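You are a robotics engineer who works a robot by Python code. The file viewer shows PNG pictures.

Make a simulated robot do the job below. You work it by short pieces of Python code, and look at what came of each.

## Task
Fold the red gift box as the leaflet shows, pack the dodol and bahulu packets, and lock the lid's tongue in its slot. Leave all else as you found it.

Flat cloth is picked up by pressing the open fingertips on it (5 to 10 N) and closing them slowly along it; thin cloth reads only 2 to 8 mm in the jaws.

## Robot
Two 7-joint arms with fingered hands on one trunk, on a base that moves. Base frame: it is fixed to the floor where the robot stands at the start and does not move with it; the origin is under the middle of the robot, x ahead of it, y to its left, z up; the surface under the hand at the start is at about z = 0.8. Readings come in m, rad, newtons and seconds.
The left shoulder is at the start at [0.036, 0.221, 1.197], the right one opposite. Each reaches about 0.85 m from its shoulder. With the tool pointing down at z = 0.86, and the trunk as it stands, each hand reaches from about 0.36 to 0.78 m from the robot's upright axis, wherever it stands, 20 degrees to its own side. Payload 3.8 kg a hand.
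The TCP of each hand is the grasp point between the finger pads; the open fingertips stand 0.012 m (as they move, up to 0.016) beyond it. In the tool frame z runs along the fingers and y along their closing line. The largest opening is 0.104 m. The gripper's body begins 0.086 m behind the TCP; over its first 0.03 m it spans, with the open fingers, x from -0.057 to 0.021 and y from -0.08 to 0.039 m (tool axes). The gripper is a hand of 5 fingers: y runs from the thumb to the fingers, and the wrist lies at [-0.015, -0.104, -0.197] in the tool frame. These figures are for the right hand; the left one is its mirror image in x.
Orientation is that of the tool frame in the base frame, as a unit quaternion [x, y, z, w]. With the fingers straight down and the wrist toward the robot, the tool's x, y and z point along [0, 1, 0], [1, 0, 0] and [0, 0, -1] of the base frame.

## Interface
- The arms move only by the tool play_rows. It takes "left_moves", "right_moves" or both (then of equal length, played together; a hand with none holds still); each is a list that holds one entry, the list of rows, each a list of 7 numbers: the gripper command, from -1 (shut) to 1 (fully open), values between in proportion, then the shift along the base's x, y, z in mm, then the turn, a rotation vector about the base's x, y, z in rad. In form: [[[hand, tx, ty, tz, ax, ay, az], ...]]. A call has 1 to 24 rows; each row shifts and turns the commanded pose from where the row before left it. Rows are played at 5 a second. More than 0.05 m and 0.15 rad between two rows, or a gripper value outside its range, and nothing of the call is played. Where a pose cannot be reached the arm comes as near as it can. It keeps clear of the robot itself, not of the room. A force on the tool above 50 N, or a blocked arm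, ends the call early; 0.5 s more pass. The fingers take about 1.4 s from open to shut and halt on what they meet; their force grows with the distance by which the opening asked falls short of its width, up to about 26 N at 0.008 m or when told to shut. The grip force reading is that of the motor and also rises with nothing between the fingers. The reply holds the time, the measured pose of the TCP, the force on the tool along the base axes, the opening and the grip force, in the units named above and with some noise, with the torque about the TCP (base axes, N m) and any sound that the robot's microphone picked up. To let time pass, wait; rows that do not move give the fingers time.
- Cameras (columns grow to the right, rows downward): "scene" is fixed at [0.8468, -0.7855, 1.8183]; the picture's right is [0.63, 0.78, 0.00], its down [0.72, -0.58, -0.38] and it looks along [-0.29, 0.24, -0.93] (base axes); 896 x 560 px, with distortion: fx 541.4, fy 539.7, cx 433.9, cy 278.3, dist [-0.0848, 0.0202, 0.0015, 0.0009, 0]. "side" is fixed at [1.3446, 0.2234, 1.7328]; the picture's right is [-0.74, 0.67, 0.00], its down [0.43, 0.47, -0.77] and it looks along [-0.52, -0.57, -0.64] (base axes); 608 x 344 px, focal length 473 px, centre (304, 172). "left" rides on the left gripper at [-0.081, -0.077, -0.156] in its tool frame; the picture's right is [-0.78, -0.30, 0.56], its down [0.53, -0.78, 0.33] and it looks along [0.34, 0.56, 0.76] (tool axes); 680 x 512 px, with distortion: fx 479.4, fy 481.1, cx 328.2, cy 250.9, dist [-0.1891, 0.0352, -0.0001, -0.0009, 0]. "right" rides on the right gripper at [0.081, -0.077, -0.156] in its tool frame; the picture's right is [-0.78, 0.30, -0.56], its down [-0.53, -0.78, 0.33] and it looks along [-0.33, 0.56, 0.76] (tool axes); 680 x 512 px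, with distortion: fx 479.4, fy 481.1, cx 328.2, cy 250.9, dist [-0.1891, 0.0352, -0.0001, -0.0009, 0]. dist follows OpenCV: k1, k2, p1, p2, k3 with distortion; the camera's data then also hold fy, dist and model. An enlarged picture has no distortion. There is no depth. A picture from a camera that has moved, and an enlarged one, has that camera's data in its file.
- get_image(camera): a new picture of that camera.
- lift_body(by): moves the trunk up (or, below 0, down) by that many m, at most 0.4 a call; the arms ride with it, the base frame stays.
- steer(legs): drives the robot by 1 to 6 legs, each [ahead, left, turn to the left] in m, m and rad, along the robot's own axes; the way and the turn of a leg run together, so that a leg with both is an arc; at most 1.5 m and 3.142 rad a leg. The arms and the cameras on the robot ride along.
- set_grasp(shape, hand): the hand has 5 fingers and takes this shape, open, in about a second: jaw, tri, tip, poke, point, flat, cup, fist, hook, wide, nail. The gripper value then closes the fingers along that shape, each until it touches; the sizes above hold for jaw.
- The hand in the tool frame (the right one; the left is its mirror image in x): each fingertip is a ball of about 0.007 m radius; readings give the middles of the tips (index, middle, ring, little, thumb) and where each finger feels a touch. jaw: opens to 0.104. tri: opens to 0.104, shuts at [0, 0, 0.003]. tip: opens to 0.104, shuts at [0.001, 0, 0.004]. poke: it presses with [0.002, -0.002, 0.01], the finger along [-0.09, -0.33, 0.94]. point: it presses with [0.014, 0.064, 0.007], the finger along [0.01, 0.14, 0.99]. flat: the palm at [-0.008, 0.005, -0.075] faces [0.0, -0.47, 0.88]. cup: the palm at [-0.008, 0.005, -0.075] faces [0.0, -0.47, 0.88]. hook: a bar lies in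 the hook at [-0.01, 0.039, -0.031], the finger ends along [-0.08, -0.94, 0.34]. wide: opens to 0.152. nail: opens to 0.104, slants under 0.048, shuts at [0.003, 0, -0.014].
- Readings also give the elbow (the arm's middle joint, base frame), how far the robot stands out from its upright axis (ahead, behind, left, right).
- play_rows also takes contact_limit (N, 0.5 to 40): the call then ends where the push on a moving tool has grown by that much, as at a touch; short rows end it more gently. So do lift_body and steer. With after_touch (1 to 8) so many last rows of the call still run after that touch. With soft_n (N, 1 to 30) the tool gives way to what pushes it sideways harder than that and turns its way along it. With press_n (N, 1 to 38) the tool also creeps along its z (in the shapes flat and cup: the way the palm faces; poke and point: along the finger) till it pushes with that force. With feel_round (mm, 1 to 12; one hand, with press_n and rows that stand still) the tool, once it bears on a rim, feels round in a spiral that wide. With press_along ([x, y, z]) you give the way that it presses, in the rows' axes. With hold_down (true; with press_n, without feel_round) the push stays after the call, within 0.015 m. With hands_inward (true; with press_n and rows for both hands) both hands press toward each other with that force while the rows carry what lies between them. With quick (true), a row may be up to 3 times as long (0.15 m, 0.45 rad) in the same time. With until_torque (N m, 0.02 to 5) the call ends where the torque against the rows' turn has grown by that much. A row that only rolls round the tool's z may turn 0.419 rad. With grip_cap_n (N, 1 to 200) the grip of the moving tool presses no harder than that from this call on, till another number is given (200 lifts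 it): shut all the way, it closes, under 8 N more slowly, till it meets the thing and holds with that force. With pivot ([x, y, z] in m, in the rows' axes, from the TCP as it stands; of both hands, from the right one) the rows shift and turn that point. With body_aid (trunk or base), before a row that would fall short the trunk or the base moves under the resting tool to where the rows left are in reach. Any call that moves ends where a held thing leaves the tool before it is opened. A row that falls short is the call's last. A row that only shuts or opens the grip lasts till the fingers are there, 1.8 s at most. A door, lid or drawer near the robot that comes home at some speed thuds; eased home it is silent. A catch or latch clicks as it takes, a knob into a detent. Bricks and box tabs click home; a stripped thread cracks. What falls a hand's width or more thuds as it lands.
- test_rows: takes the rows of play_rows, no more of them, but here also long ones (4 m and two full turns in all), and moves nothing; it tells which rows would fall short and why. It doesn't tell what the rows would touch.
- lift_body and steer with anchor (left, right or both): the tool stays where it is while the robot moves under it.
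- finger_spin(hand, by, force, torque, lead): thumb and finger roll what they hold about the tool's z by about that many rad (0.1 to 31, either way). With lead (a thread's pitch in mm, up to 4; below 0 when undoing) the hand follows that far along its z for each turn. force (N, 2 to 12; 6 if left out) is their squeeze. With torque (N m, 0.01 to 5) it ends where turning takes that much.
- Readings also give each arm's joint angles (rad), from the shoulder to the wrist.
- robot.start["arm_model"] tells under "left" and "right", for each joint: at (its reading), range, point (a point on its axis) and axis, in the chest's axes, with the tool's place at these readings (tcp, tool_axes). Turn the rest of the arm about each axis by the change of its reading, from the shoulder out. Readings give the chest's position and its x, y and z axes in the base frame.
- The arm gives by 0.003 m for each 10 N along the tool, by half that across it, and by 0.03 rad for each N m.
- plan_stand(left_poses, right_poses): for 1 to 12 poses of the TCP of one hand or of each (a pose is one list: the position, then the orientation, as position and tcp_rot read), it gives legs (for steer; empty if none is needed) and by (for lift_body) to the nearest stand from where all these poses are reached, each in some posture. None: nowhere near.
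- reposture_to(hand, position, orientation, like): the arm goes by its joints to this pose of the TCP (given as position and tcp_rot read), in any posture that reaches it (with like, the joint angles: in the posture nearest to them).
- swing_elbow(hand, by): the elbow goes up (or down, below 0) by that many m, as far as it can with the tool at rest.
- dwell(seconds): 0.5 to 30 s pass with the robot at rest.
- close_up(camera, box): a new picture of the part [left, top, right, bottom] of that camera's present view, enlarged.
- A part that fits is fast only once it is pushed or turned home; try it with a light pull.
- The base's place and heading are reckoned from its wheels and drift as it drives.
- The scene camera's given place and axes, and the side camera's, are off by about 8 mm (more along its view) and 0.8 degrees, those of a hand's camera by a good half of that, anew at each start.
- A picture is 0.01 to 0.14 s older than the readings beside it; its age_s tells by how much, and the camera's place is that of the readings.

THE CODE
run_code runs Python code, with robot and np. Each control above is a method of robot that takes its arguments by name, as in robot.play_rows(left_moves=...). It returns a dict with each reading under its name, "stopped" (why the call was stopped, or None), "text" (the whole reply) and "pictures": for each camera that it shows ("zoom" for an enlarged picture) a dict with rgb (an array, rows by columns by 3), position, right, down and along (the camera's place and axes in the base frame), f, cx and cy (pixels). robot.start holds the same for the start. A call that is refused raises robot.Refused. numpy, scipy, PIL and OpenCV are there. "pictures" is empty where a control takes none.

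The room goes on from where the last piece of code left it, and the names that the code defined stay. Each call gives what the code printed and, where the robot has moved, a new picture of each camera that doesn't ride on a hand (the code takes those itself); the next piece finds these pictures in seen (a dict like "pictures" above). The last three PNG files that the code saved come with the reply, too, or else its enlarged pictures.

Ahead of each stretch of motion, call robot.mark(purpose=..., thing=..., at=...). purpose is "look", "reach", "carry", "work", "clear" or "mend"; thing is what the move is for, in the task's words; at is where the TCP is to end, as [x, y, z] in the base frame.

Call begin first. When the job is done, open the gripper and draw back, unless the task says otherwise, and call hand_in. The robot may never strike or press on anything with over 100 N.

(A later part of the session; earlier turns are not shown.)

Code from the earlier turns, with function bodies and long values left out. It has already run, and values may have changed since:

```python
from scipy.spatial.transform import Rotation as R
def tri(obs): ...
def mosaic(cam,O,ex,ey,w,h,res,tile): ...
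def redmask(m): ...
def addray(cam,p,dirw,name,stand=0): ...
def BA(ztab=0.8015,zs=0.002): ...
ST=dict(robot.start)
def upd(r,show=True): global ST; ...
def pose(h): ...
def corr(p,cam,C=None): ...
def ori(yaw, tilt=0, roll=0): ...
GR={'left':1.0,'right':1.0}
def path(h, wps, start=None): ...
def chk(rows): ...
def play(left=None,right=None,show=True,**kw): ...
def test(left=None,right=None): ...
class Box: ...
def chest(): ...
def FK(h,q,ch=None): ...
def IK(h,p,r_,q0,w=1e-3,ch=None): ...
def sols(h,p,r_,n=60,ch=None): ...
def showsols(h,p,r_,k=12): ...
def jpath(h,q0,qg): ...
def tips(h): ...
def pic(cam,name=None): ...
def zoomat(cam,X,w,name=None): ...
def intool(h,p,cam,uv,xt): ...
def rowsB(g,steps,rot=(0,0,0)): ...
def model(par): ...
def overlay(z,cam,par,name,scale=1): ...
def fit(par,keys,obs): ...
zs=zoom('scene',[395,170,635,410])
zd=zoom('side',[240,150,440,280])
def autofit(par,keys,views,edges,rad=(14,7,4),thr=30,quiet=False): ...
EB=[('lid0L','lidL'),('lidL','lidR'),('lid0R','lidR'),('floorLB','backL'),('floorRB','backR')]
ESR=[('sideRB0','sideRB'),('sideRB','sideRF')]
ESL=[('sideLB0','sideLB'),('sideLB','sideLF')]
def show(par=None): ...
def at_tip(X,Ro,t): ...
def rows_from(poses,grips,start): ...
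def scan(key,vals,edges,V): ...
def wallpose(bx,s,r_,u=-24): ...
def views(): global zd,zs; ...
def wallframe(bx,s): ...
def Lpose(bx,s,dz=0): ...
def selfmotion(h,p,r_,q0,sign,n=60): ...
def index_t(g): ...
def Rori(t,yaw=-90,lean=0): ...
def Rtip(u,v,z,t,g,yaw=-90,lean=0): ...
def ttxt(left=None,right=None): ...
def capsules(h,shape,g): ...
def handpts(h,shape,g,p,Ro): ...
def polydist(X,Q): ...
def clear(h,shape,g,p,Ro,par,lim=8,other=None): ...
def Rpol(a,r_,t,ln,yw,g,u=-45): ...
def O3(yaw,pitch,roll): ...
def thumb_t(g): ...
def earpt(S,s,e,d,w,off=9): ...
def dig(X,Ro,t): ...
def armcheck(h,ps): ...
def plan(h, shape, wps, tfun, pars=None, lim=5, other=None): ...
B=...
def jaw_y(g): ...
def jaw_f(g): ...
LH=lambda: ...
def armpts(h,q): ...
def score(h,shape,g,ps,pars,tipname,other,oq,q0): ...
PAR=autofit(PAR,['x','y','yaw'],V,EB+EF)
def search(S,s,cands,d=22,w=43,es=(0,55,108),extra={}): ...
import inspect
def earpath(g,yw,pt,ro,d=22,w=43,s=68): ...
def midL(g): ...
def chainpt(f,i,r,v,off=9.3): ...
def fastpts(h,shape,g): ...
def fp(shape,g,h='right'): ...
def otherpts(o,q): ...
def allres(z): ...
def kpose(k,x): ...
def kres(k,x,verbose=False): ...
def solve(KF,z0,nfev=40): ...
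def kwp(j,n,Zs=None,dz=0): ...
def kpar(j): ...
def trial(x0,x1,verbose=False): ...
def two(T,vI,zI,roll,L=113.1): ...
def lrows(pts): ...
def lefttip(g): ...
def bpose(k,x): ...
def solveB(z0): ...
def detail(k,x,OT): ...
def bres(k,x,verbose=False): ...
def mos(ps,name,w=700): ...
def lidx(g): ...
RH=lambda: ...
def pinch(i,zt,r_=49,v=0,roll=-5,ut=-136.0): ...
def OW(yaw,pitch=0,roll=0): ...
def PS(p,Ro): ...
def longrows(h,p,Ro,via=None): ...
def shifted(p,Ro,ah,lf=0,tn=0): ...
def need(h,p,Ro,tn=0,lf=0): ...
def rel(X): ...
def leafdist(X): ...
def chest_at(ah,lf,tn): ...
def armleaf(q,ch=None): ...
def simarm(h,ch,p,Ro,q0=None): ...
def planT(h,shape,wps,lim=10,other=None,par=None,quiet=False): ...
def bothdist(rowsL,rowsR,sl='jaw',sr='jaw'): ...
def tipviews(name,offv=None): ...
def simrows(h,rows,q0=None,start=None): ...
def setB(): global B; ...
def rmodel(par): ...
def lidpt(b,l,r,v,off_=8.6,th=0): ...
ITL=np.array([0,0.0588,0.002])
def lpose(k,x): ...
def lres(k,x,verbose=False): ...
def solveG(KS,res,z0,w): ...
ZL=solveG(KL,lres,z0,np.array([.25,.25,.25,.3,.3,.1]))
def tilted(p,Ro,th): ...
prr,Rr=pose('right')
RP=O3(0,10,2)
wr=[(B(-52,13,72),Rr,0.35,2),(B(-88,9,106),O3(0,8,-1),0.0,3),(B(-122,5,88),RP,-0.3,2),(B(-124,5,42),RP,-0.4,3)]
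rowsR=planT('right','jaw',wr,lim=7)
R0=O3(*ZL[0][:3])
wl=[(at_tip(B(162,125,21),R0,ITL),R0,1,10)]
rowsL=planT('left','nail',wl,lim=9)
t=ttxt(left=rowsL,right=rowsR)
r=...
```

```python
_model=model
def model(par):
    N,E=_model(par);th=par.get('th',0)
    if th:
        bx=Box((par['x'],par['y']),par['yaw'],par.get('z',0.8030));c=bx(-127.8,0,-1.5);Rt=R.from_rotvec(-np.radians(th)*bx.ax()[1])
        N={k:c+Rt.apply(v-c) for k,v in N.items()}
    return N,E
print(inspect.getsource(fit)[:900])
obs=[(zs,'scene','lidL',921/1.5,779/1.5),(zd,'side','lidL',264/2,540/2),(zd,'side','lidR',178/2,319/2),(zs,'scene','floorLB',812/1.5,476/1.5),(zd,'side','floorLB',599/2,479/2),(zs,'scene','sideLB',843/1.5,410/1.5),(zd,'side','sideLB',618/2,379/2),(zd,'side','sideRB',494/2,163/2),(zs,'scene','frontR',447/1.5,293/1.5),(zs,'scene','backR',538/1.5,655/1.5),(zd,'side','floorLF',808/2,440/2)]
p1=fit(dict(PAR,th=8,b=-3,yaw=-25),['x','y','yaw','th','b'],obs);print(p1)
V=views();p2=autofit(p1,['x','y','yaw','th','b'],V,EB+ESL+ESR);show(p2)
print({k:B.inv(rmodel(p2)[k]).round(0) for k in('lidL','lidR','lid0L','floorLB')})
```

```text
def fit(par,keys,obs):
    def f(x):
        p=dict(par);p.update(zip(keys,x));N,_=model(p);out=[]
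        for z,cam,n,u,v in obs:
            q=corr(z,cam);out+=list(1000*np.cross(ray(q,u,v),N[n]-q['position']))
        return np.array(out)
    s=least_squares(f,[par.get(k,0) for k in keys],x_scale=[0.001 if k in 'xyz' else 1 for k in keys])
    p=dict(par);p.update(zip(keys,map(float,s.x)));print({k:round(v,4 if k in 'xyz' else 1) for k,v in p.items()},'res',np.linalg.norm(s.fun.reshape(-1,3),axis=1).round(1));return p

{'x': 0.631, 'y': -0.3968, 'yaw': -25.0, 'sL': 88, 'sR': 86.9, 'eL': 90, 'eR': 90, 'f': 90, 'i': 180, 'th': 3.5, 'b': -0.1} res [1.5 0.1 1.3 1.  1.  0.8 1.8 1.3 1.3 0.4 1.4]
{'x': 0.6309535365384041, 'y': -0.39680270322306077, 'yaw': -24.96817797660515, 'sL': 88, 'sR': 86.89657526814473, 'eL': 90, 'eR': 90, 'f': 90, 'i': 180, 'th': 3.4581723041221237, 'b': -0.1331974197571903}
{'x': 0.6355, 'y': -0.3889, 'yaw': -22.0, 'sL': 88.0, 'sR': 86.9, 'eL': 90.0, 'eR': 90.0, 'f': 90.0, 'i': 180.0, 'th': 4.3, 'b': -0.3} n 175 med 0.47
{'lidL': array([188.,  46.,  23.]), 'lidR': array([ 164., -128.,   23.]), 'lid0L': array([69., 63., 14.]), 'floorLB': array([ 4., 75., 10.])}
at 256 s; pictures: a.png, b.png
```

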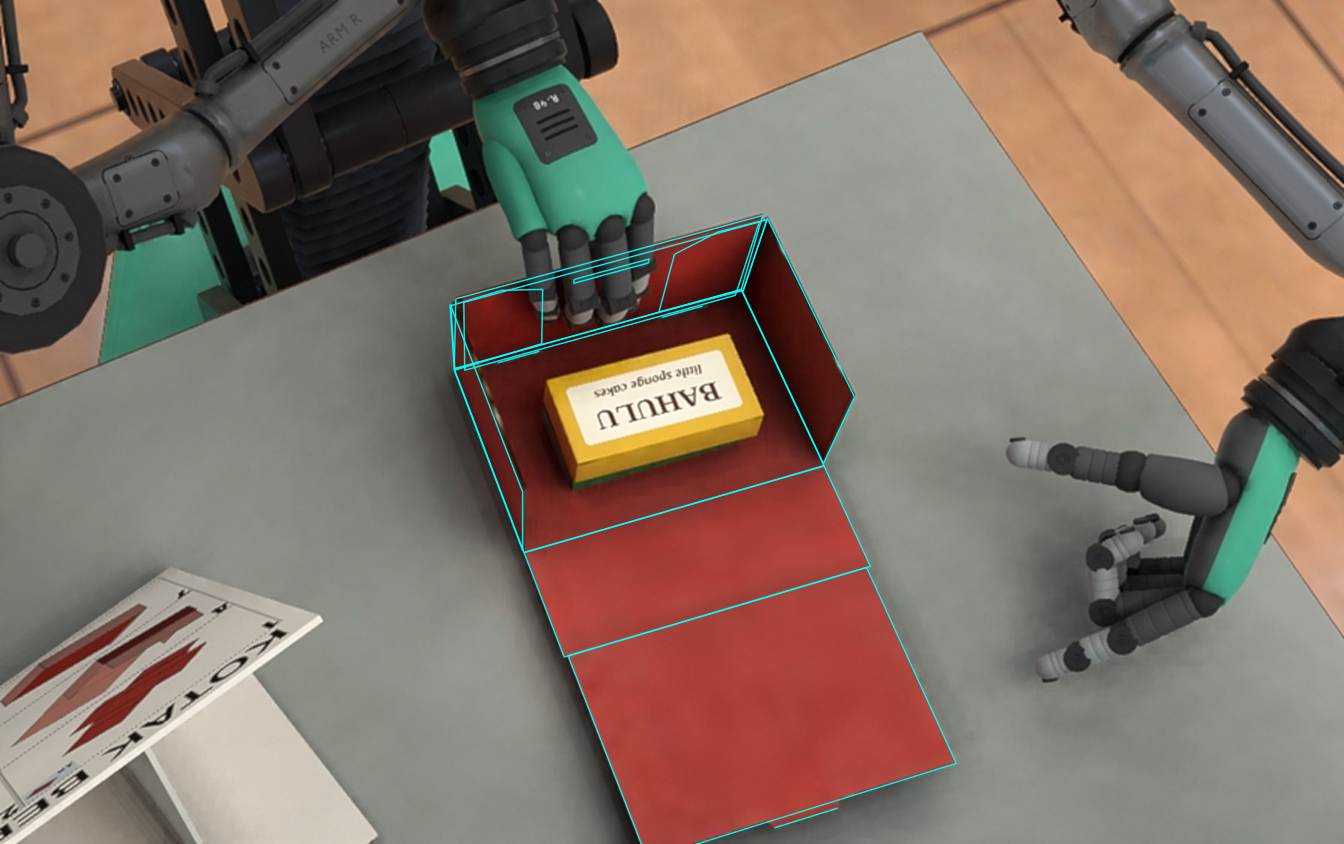

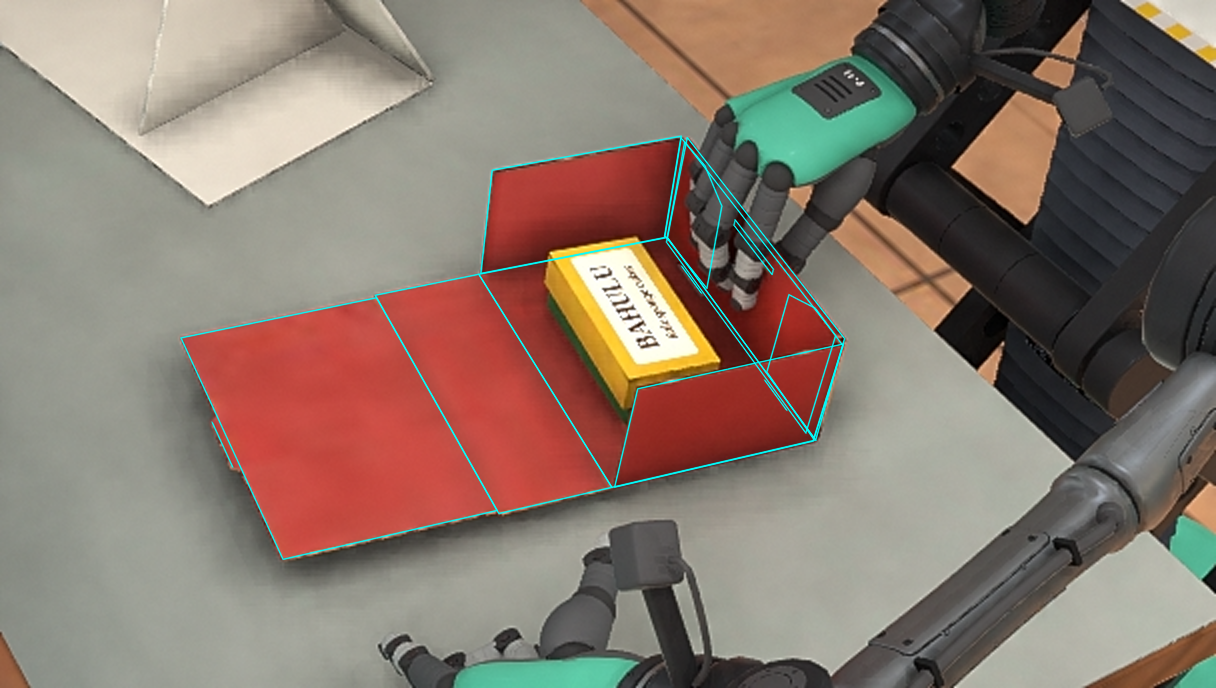

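```python
prr,Rr=pose('right')
def tt2(th,dy):
    p,Ro=tilted(prr,Rr,th);Rz=R.from_euler('z',dy,degrees=True);return p,Rz*Ro
ps=[tt2(6*k/4,7*k/4) for k in range(1,5)];rows=rows_from(ps,[-1]*4,(prr,Rr));t=ttxt(right=rows);print(t)
if 'every row' in t:
    robot.mark(purpose='work',thing='gift box, tipped so the lid lifts',at=list(ps[-1][0]))
    r=play(right=rows)
    V=views();best=None
    for yw in(-13,-16,-19):
      for th in (7,9.5):
        a=np.radians(yw);g0=dict(p2,yaw=yw,th=th,x=0.5195+0.1245*np.cos(a),y=-0.3422+0.1245*np.sin(a))
        try:
            q=autofit(g0,['x','y','yaw','th'],V,EB+ESL+ESR)
        except Exception as e: print(e)
    show(q)
```

```text
every row is in reach
t 258.8 stopped None
  left [0.7853, -0.2683, 0.8477] F [-0.2, 0.4, 1.0] T [-0.01, 0.02, 0.03] gap 0.0936 gf 0.0 q [0.806, 0.183, 0.073, 0.768, 1.103, -1.497, 0.089] elb [0.4935, -0.0625, 1.0011]
  right [0.5117, -0.3373, 0.8413] F [-0.7, -0.7, 0.9] T [0.09, 0.11, -0.04] gap 0.0021 gf 17.6 q [1.122, 0.456, -2.063, 2.265, -0.353, -1.775, 1.899] elb [0.3797, -0.6564, 1.0451]
  > right_touch: [[0.0075, 0.0027, 0.0034], [-0.0099, 0.0, 0.0013], [-0.0276, -0.0016, -0.0019], -, [0.0004, -0.006, 0.0046]]
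  > right joints allow a turn about the tool's z of: [1.222, -2.094]
{'x': 0.6393, 'y': -0.3768, 'yaw': -16.1, 'sL': 88.0, 'sR': 86.9, 'eL': 90.0, 'eR': 90.0, 'f': 90.0, 'i': 180.0, 'th': 10.0, 'b': -0.3} n 177 med 0.55
{'x': 0.6393, 'y': -0.3768, 'yaw': -16.1, 'sL': 88.0, 'sR': 86.9, 'eL': 90.0, 'eR': 90.0, 'f': 90.0, 'i': 180.0, 'th': 10.0, 'b': -0.3} n 179 med 0.56
{'x': 0.6394, 'y': -0.3767, 'yaw': -16.1, 'sL': 88.0, 'sR': 86.9, 'eL': 90.0, 'eR': 90.0, 'f': 90.0, 'i': 180.0, 'th': 10.0, 'b': -0.3} n 178 med 0.55
{'x': 0.6393, 'y': -0.3768, 'yaw': -16.1, 'sL': 88.0, 'sR': 86.9, 'eL': 90.0, 'eR': 90.0, 'f': 90.0, 'i': 180.0, 'th': 10.0, 'b': -0.3} n 177 med 0.54
{'x': 0.6392, 'y': -0.3768, 'yaw': -16.1, 'sL': 88.0, 'sR': 86.9, 'eL': 90.0, 'eR': 90.0, 'f': 90.0, 'i': 180.0, 'th': 10.0, 'b': -0.3} n 179 med 0.59
{'x': 0.6393, 'y': -0.3767, 'yaw': -16.1, 'sL': 88.0, 'sR': 86.9, 'eL': 90.0, 'eR': 90.0, 'f': 90.0, 'i': 180.0, 'th': 10.0, 'b': -0.3} n 178 med 0.57
at 259 s; pictures: scene, side, a.png, b.png
```

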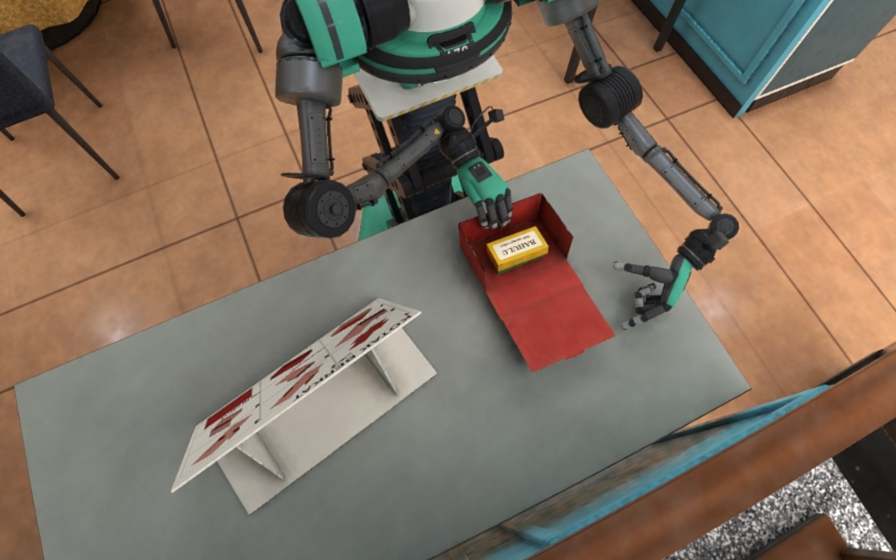

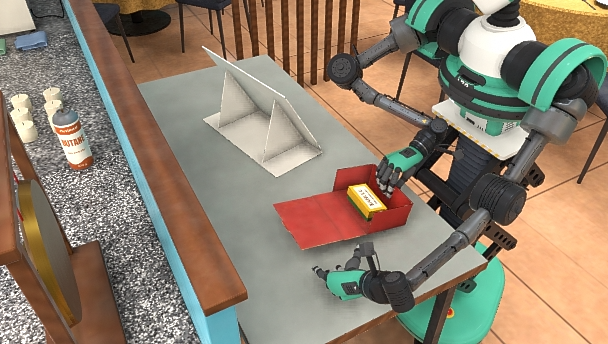

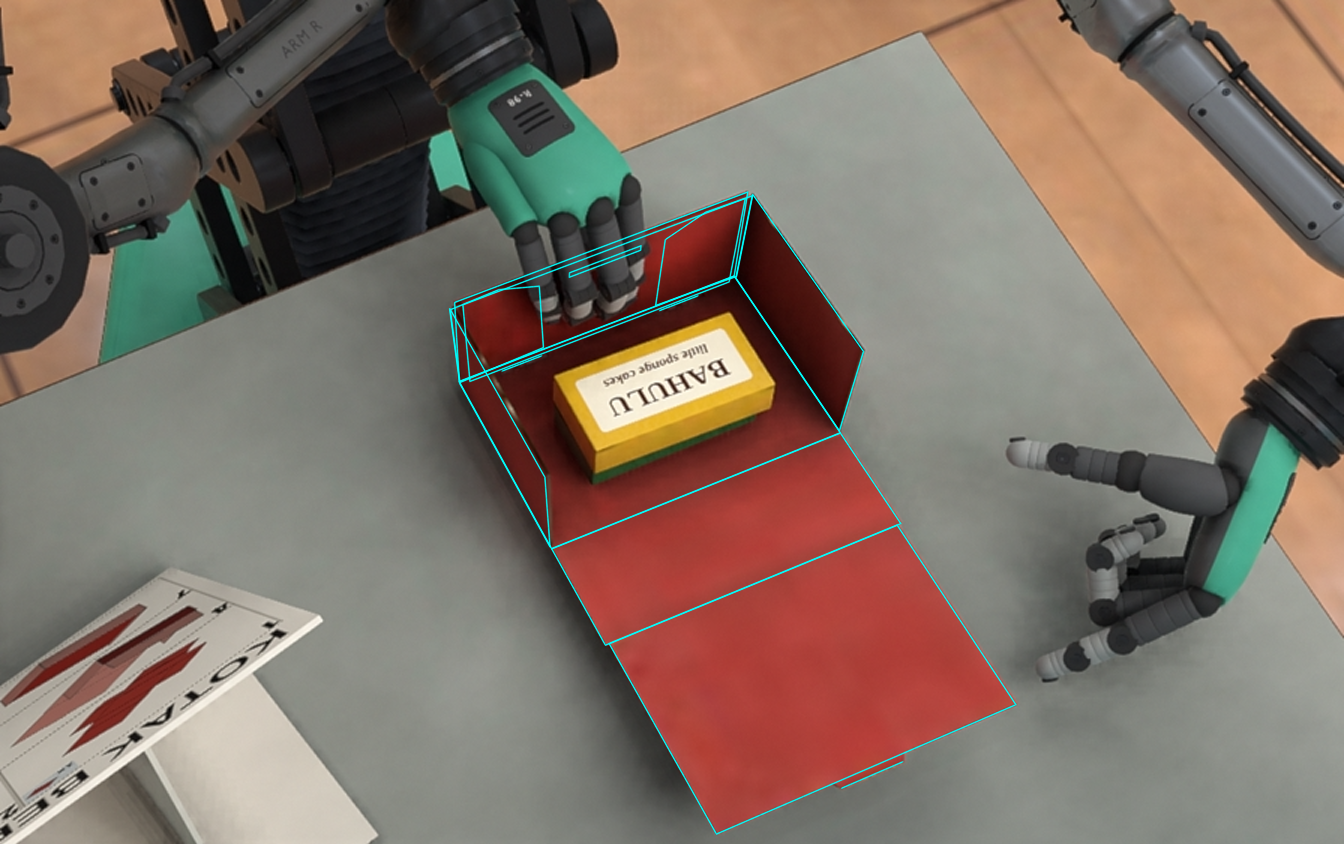

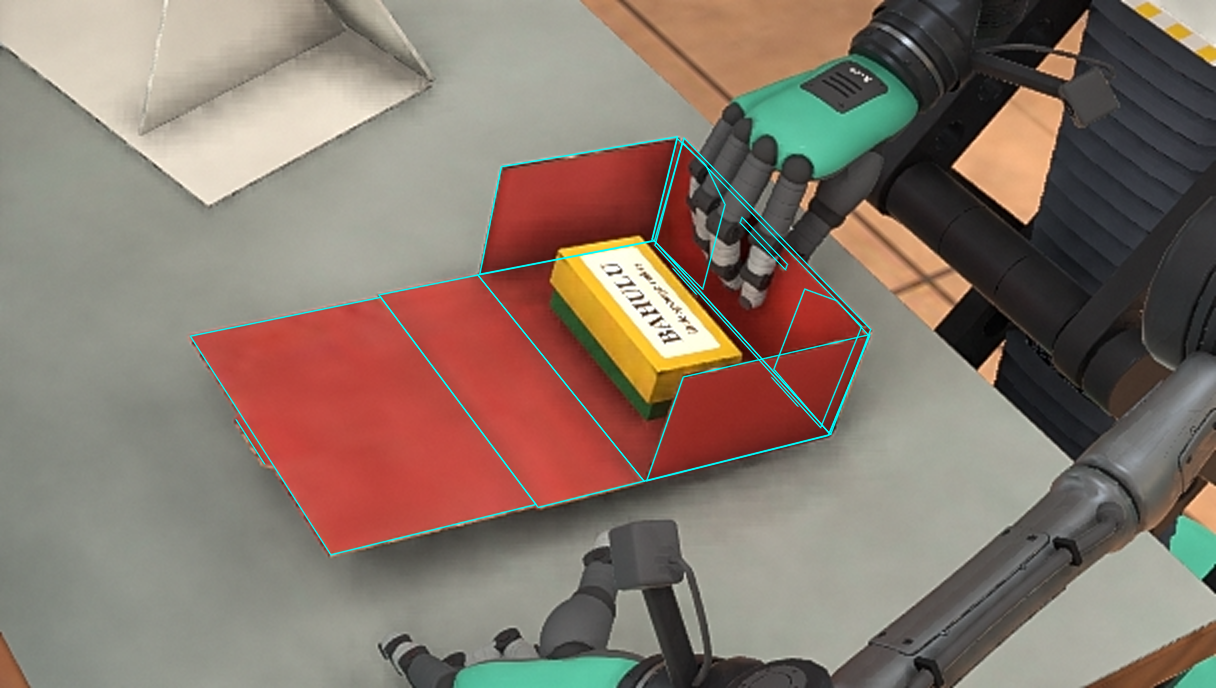

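```python
PAR.update({k:q[k] for k in('x','y','yaw','th')});PAR.update(b=0,l=0);setB()
R0=O3(-15,-22,-68);R1=O3(*ZL[1][:3])
wl=[((158,60,21),R0,1,5),((156,61,30),O3(-17,-20,-71),1,3),(lidpt(22,3,96,63,18),R1,1,3)]
rowsL=plan('left','nail',wl,lambda g:ITL,pars=[dict(),dict(th=4,b=10),dict(th=0,b=22,l=3)],lim=6)
prr,Rr=pose('right');ps=[(prr,Rr)]*5+[tilted(prr,Rr,-a) for a in(2,4.5,7,9,10.5,11)];rowsR=rows_from(ps,[-1]*11,(prr,Rr))
t=ttxt(left=rowsL,right=rowsR);print(t)
if 'every row' in t:
    robot.mark(purpose='work',thing='lid and back wall of the gift box',at=list(dig(wl[-1][0],R1,ITL)[0]))
    r=play(left=rowsL,right=rowsR)
    V=views();q=autofit(dict(PAR,th=0,b=22,l=3),['x','y','yaw','th','b','l'],V,EB+ESL+ESR);show(q);pic('left','c.png')
```

```text
row 4 idx1-lid:4 idx2-lid:3
 row 5 idx1-lid:2 idx2-lid:1
 row 6 idx1-lid:0 idx2-lid:-1 mid1-lid:6 mid2-lid:6
 row 7 idx1-lid:-2 idx2-lid:-3 mid1-lid:5 mid2-lid:5
 row 8 idx0-lid:3 idx1-lid:-4 idx2-lid:-4 mid1-lid:5 mid2-lid:5
 row 9 idx0-lid:5 idx1-lid:-2 idx2-lid:-2 mid2-lid:6
 row 10 idx0-lid:6 idx1-lid:-1 idx2-lid:-1
 row 11 idx0-lid:6 idx1-lid:-0 idx2-lid:0
(11, np.float64(22.2), np.float64(0.021)) every row is in reach
every row is in reach
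t 264.7 stopped None
  left [0.7595, -0.3245, 0.8679] F [0.8, 0.4, 0.0] T [0.01, 0.01, 0.01] gap 0.0966 gf 0.1 q [0.74, 0.086, 0.086, 0.888, 1.161, -1.503, 0.086] elb [0.4732, -0.0839, 0.9831]
  right [0.5191, -0.3394, 0.8431] F [0.5, -1.6, 1.9] T [-0.02, 0.0, 0.02] gap 0.0015 gf 18.2 q [1.157, 0.52, -1.937, 2.299, -0.105, -1.649, 1.859] elb [0.3735, -0.6695, 1.0577]
  > left_touch: [[-0.0119, 0.0438, -0.0368], -, -, -, -]
  > right_touch: [[0.005, 0.0007, 0.0027], [-0.0092, 0.0, 0.0011], [-0.0263, -0.0024, -0.0014], -, [-0.0026, -0.0062, 0.0037]]
  > left joints allow a turn about the tool's z of: [0.524, -1.222]
  > right joints allow a turn about the tool's z of: [0.524, -1.92]
{'x': 0.6449, 'y': -0.3763, 'yaw': -14.5, 'sL': 88.0, 'sR': 86.9, 'eL': 90.0, 'eR': 90.0, 'f': 90.0, 'i': 180.0, 'th': 7.1, 'b': 11.4, 'l': 3.3} n 175 med 0.48
at 267 s; pictures: scene, side, a.png, b.png, c.png
```

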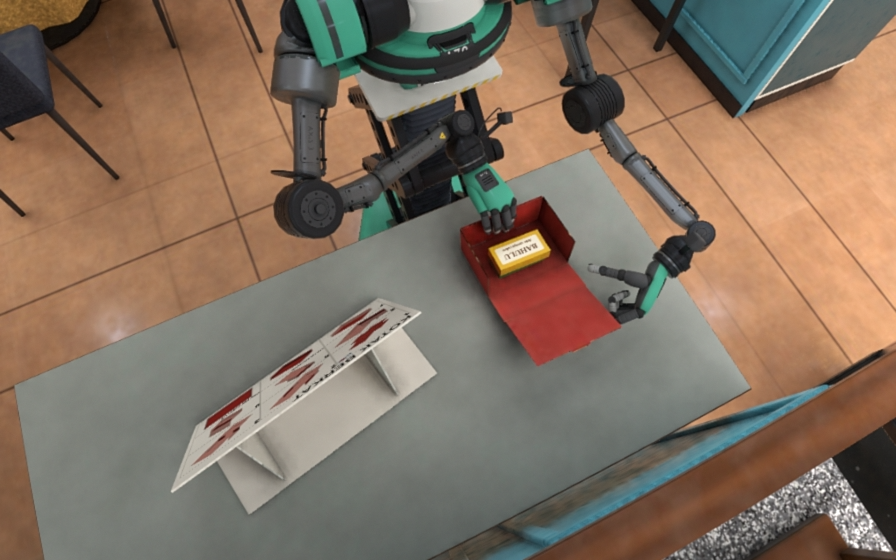

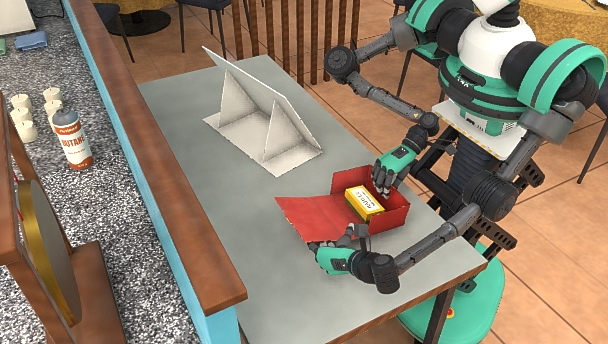

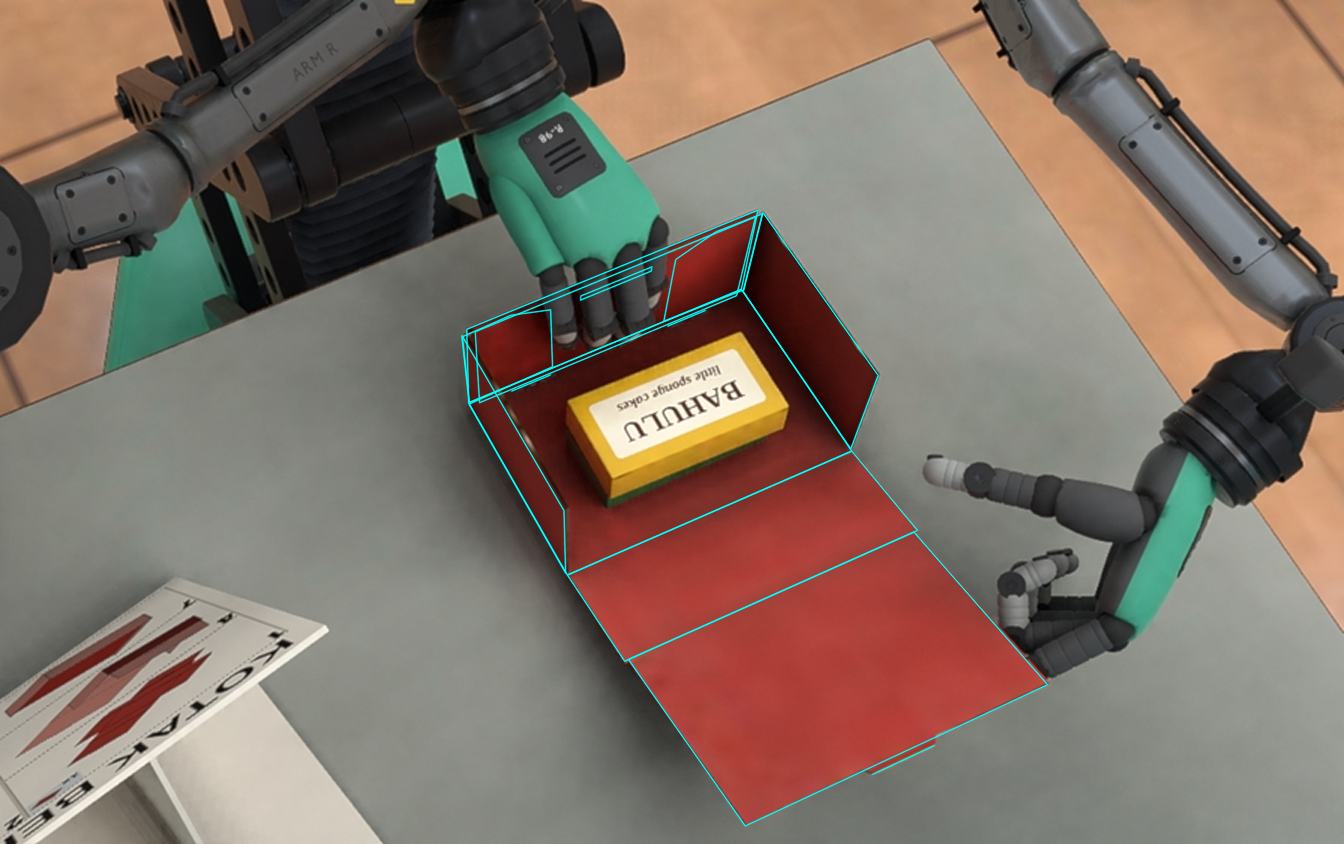

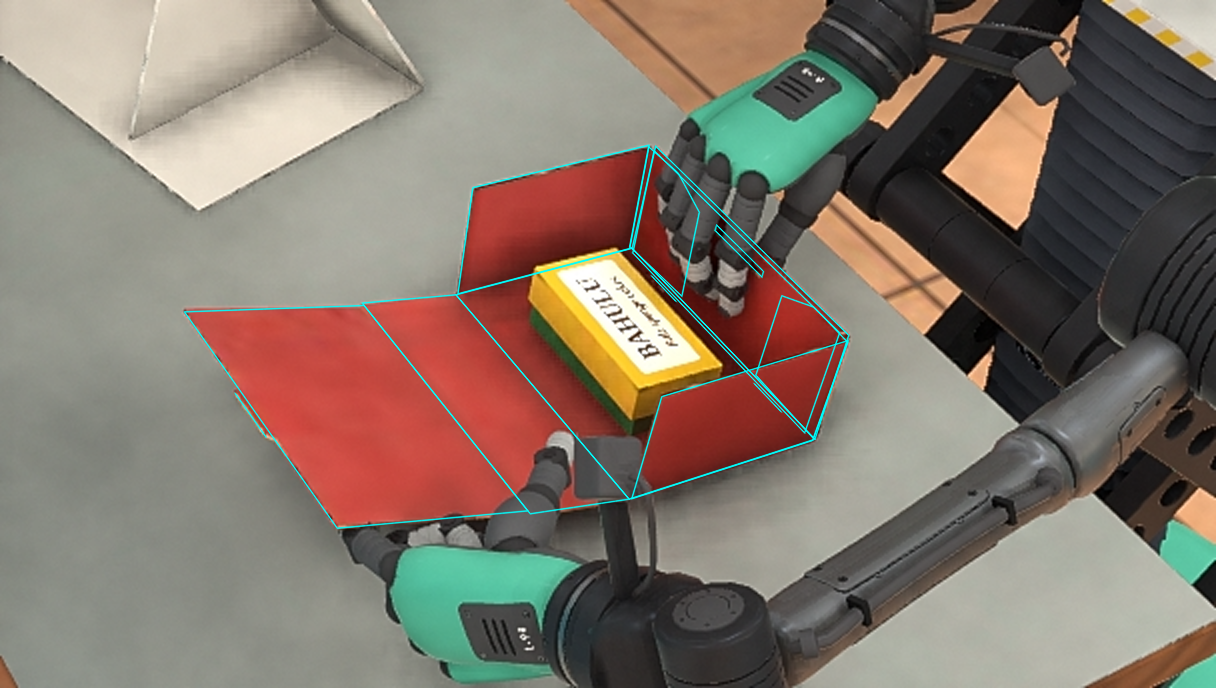

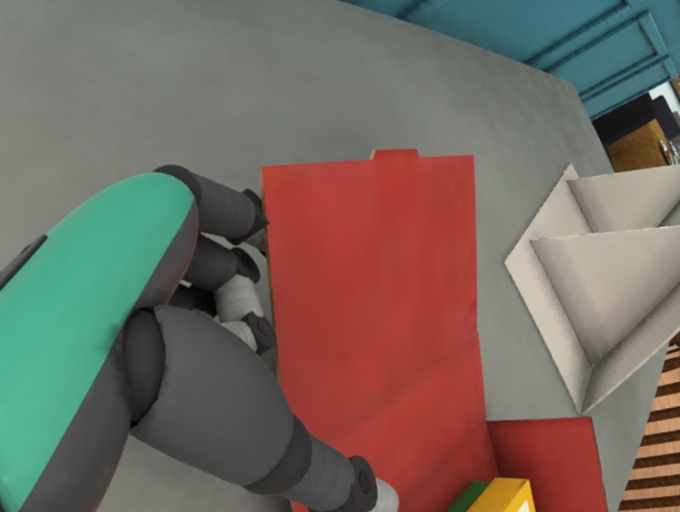

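```python
PAR.update({k:q[k] for k in('x','y','yaw','th','b','l')});setB()
wl=[(lidpt(24,4,90,63,17),O3(-20,-17,-74),1,3),(lidpt(33,9,90,64,13),O3(*ZL[2][:3]),1,3),(lidpt(45,18,92,63,8.6),O3(*ZL[3][:3]),1,3),(lidpt(58,30,94,60,8.6),O3(*ZL[4][:3]),1,3)]
rowsL=plan('left','nail',wl,lambda g:ITL,pars=[dict(th=0,b=24,l=4),dict(th=0,b=33,l=9),dict(th=0,b=45,l=18),dict(th=0,b=58,l=30)],lim=4)
prr,Rr=pose('right');ps=[tilted(prr,Rr,-a) for a in(2,5,8,10,11)];rowsR=rows_from(ps,[-1]*5,(prr,Rr));rowsR+=[[-1,0,0,0,0,0,0]]*7
t=ttxt(left=rowsL,right=rowsR);print(t)
if 'every row' in t:
    robot.mark(purpose='work',thing='back wall and lid of the gift box',at=list(dig(wl[-1][0],wl[-1][1],ITL)[0]))
    r=play(left=rowsL,right=rowsR)
    EBL=[('lid0L','lidL'),('lidL','lidR'),('lid0R','lidR'),('floorLB','backL'),('floorRB','backR')]
    V=views();q=autofit(dict(PAR,th=0,b=58,l=30),['x','y','yaw','th','b','l'],V,EBL+ESL+ESR);show(q);pic('left','c.png')
```

```text
row 1 idx1-lid:3 idx2-lid:2
 row 2 idx1-lid:2 idx2-lid:1
 row 3 idx1-lid:-0 idx2-lid:1
 row 4 idx1-lid:4
 row 5 idx1-lid:3
 row 6 idx1-lid:1 idx2-lid:3
 row 7 idx1-lid:3
 row 8 idx0-lid:2 idx1-lid:3
 row 9 idx0-lid:-0 idx1-lid:2
 row 10 idx0-lid:1
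 row 11 idx0-lid:1
 row 12 idx0-lid:-0
(12, np.float64(19.2), np.float64(0.032)) every row is in reach
every row is in reach
t 272.1 stopped None
  left [0.6648, -0.2885, 0.9657] F [0.4, 0.2, 0.2] T [0.0, 0.01, -0.01] gap 0.0902 gf 0.0 q [0.485, 0.281, -0.028, 1.532, 1.477, -1.644, 0.328] elb [0.4235, -0.0189, 0.9492]
  right [0.5261, -0.3414, 0.8426] F [-0.6, 0.6, 3.1] T [-0.03, 0.0, 0.0] gap 0.0014 gf 18.6 q [1.192, 0.571, -1.817, 2.281, 0.178, -1.522, 1.794] elb [0.3726, -0.6809, 1.0754]
  > left_touch: [[-0.0005, 0.0445, 0.0068], -, -, -, -]
  > right_touch: [[0.0055, 0.0023, 0.0038], [-0.0111, -0.0008, 0.0022], [-0.0266, -0.0022, -0.0012], -, [0.0002, -0.0054, 0.0032]]
  > left joints allow a turn about the tool's z of: [1.396, -2.094]
  > right joints allow a turn about the tool's z of: [1.222, -1.571]
{'x': 0.6477, 'y': -0.3782, 'yaw': -15.4, 'sL': 88.0, 'sR': 86.9, 'eL': 90.0, 'eR': 90.0, 'f': 90.0, 'i': 180.0, 'th': 0.5, 'b': 73.9, 'l': 7.9} n 112 med 0.51
at 274 s; pictures: scene, side, a.png, b.png, c.png
```

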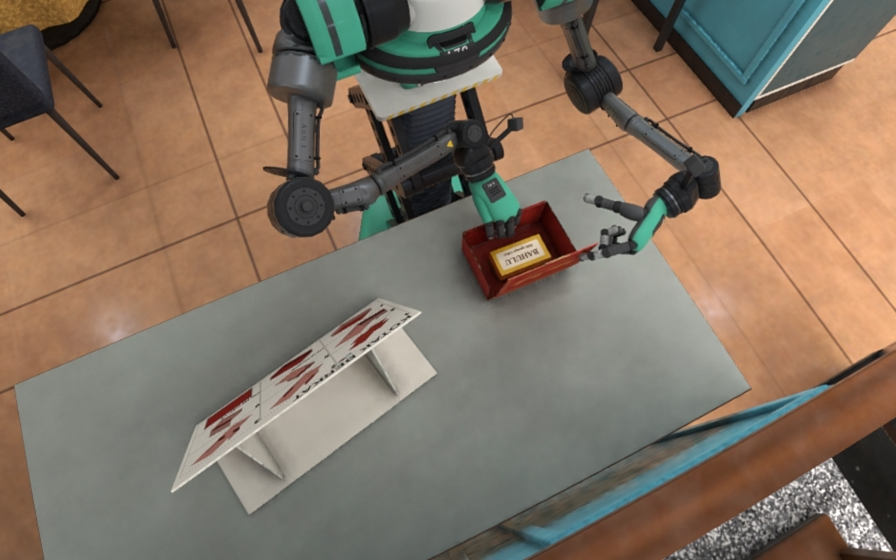

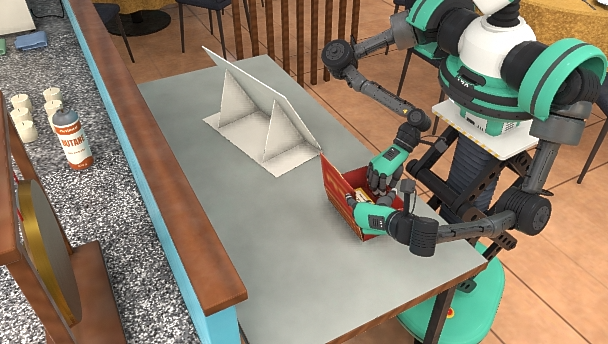

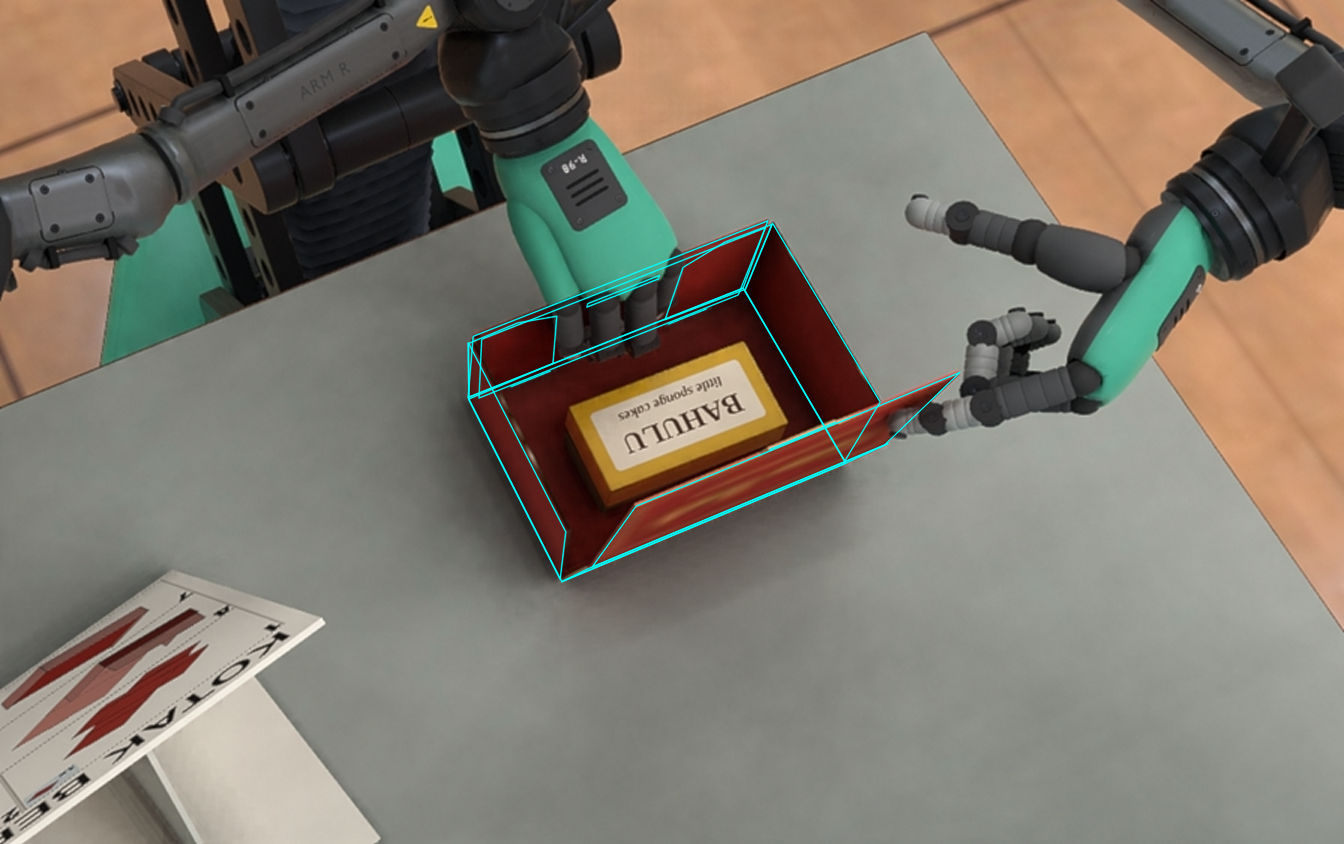

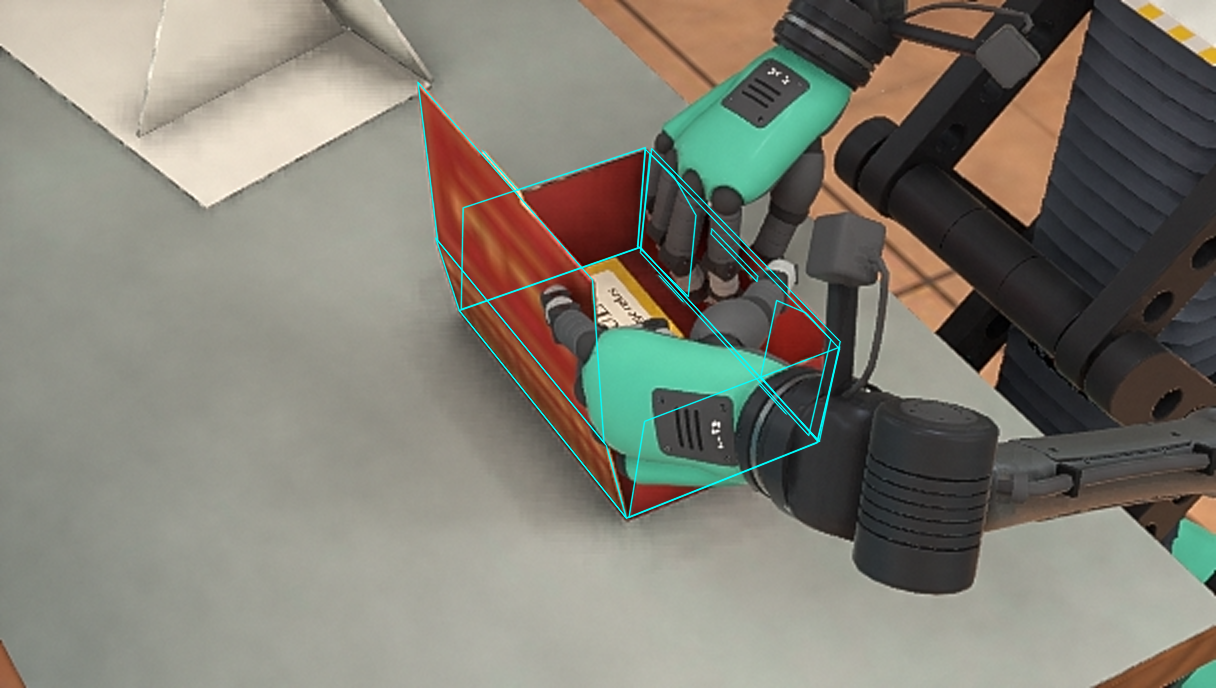

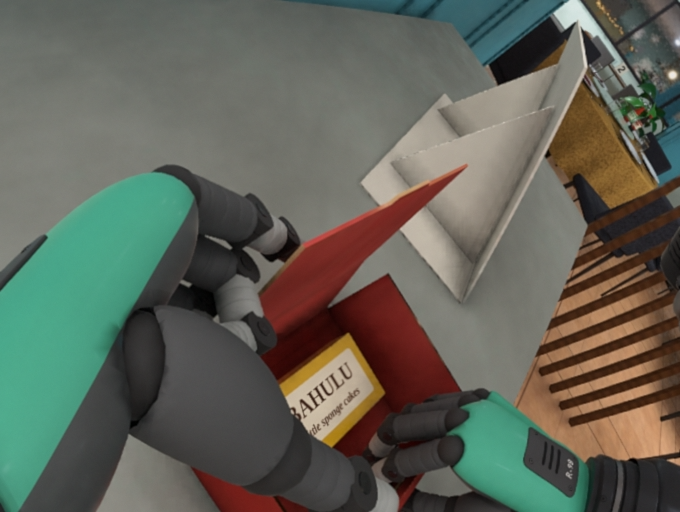

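```python
PAR.update({k:q[k] for k in('x','y','yaw','b','l')});PAR['th']=0;setB()
IT2=np.array(ST['left_fingertips'][0]);print(IT2,B.inv(tips('left')[0]).round(1),[lidpt(74,8,r_,60).round(0) for r_ in(85,90,95)])
nom=[(82,9,98),(88,14,102),(90,23,101),(90,33,99)]
Rs=[O3(-32,-12,-70),O3(-33,-12,-68),O3(-33,-12,-66),O3(-33,-11,-65)]
wl=[(lidpt(b,l,r_,58),Ro,1,2) for (b,l,r_),Ro in zip(nom,Rs)]
RHj=lambda:('right','jaw',GR['right'],*pose('right'))
rowsL=plan('left','nail',wl,lambda g:IT2,pars=[dict(b=b,l=l) for b,l,_ in nom],lim=4,other=RHj())
for b,l in((90,33),(100,20),(108,10),(90,45)): print(b,l,[s for s in clear('right','jaw',-0.9,*pose('right'),dict(PAR,b=b,l=l),40).split() if 'lid' in s])
```

```text
[-0.0009  0.049   0.004 ] [ 34.9  64.3 153.6] [array([ 39.,  60., 147.]), array([ 39.,  60., 152.]), array([ 40.,  60., 157.])]
(8, np.float64(13.5), np.float64(0.024)) every row is in reach
90 33 []
100 20 ['palm-lid:37', 'ring2-lid:39']
108 10 ['idx2-lid:39', 'lit2-lid:36', 'mid2-lid:35', 'palm-lid:32', 'ring2-lid:34']
90 45 ['idx2-lid:27', 'lit2-lid:23', 'mid2-lid:24', 'palm-lid:18', 'ring2-lid:22']
at 277 s; pictures: scene, side
```

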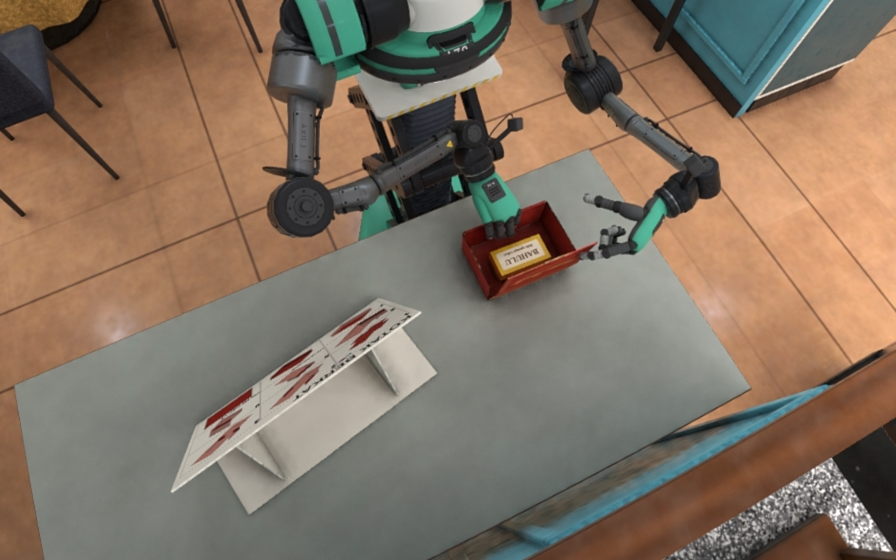

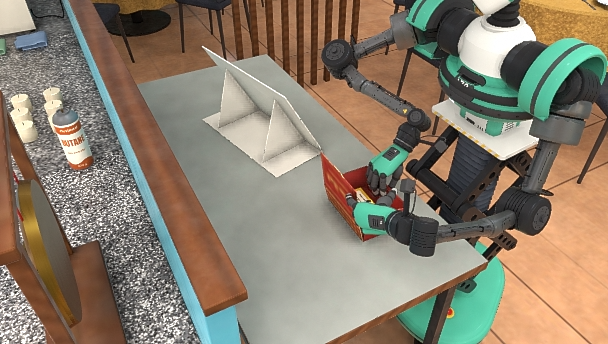

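```python
robot.mark(purpose='work',thing='back wall and lid of the gift box',at=list(dig(wl[-1][0],wl[-1][1],IT2)[0]))
r=play(left=rowsL)
print(ST['left_fingertips'][0],B.inv(tips('left')[0]).round(1))
V=views()
for b,l in((92,30),(100,20),(108,10)): q=autofit(dict(PAR,b=b,l=l),['x','y','yaw','b','l'],V,EBL+ESL+ESR)
show(q);pic('left','c.png')
```

```text
t 278.7 stopped None
  left [0.585, -0.2717, 0.9661] F [0.7, 0.4, 1.0] T [-0.01, -0.04, -0.02] gap 0.0917 gf 0.0 q [0.269, 0.339, -0.002, 1.876, 1.485, -1.679, 0.361] elb [0.3721, 0.0076, 0.933]
  right [0.526, -0.341, 0.8424] F [-0.9, 1.3, 3.4] T [-0.01, -0.01, 0.03] gap 0.0015 gf 18.4 q [1.19, 0.569, -1.817, 2.279, 0.176, -1.522, 1.794] elb [0.3726, -0.6809, 1.0754]
  > left_touch: [[0.0018, 0.0469, 0.0091], -, -, -, -]
  > right_touch: [[0.002, 0.0019, 0.004], [-0.0094, 0.001, 0.0024], [-0.0259, -0.0015, -0.0002], -, [-0.0004, -0.0044, 0.0032]]
  > left joints allow a turn about the tool's z of: [1.745, -2.793]
[-0.0001, 0.0506, 0.0046] [-47.   56.1 153.1]
{'x': 0.6475, 'y': -0.3776, 'yaw': -15.3, 'sL': 88.0, 'sR': 86.9, 'eL': 90.0, 'eR': 90.0, 'f': 90.0, 'i': 180.0, 'th': 0.0, 'b': 90.5, 'l': 31.9} n 127 med 0.42
{'x': 0.6474, 'y': -0.3776, 'yaw': -15.3, 'sL': 88.0, 'sR': 86.9, 'eL': 90.0, 'eR': 90.0, 'f': 90.0, 'i': 180.0, 'th': 0.0, 'b': 90.5, 'l': 31.9} n 127 med 0.45
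{'x': 0.6475, 'y': -0.3776, 'yaw': -15.3, 'sL': 88.0, 'sR': 86.9, 'eL': 90.0, 'eR': 90.0, 'f': 90.0, 'i': 180.0, 'th': 0.0, 'b': 90.6, 'l': 31.8} n 127 med 0.44
at 281 s; pictures: scene, side, a.png, b.png, c.png
```

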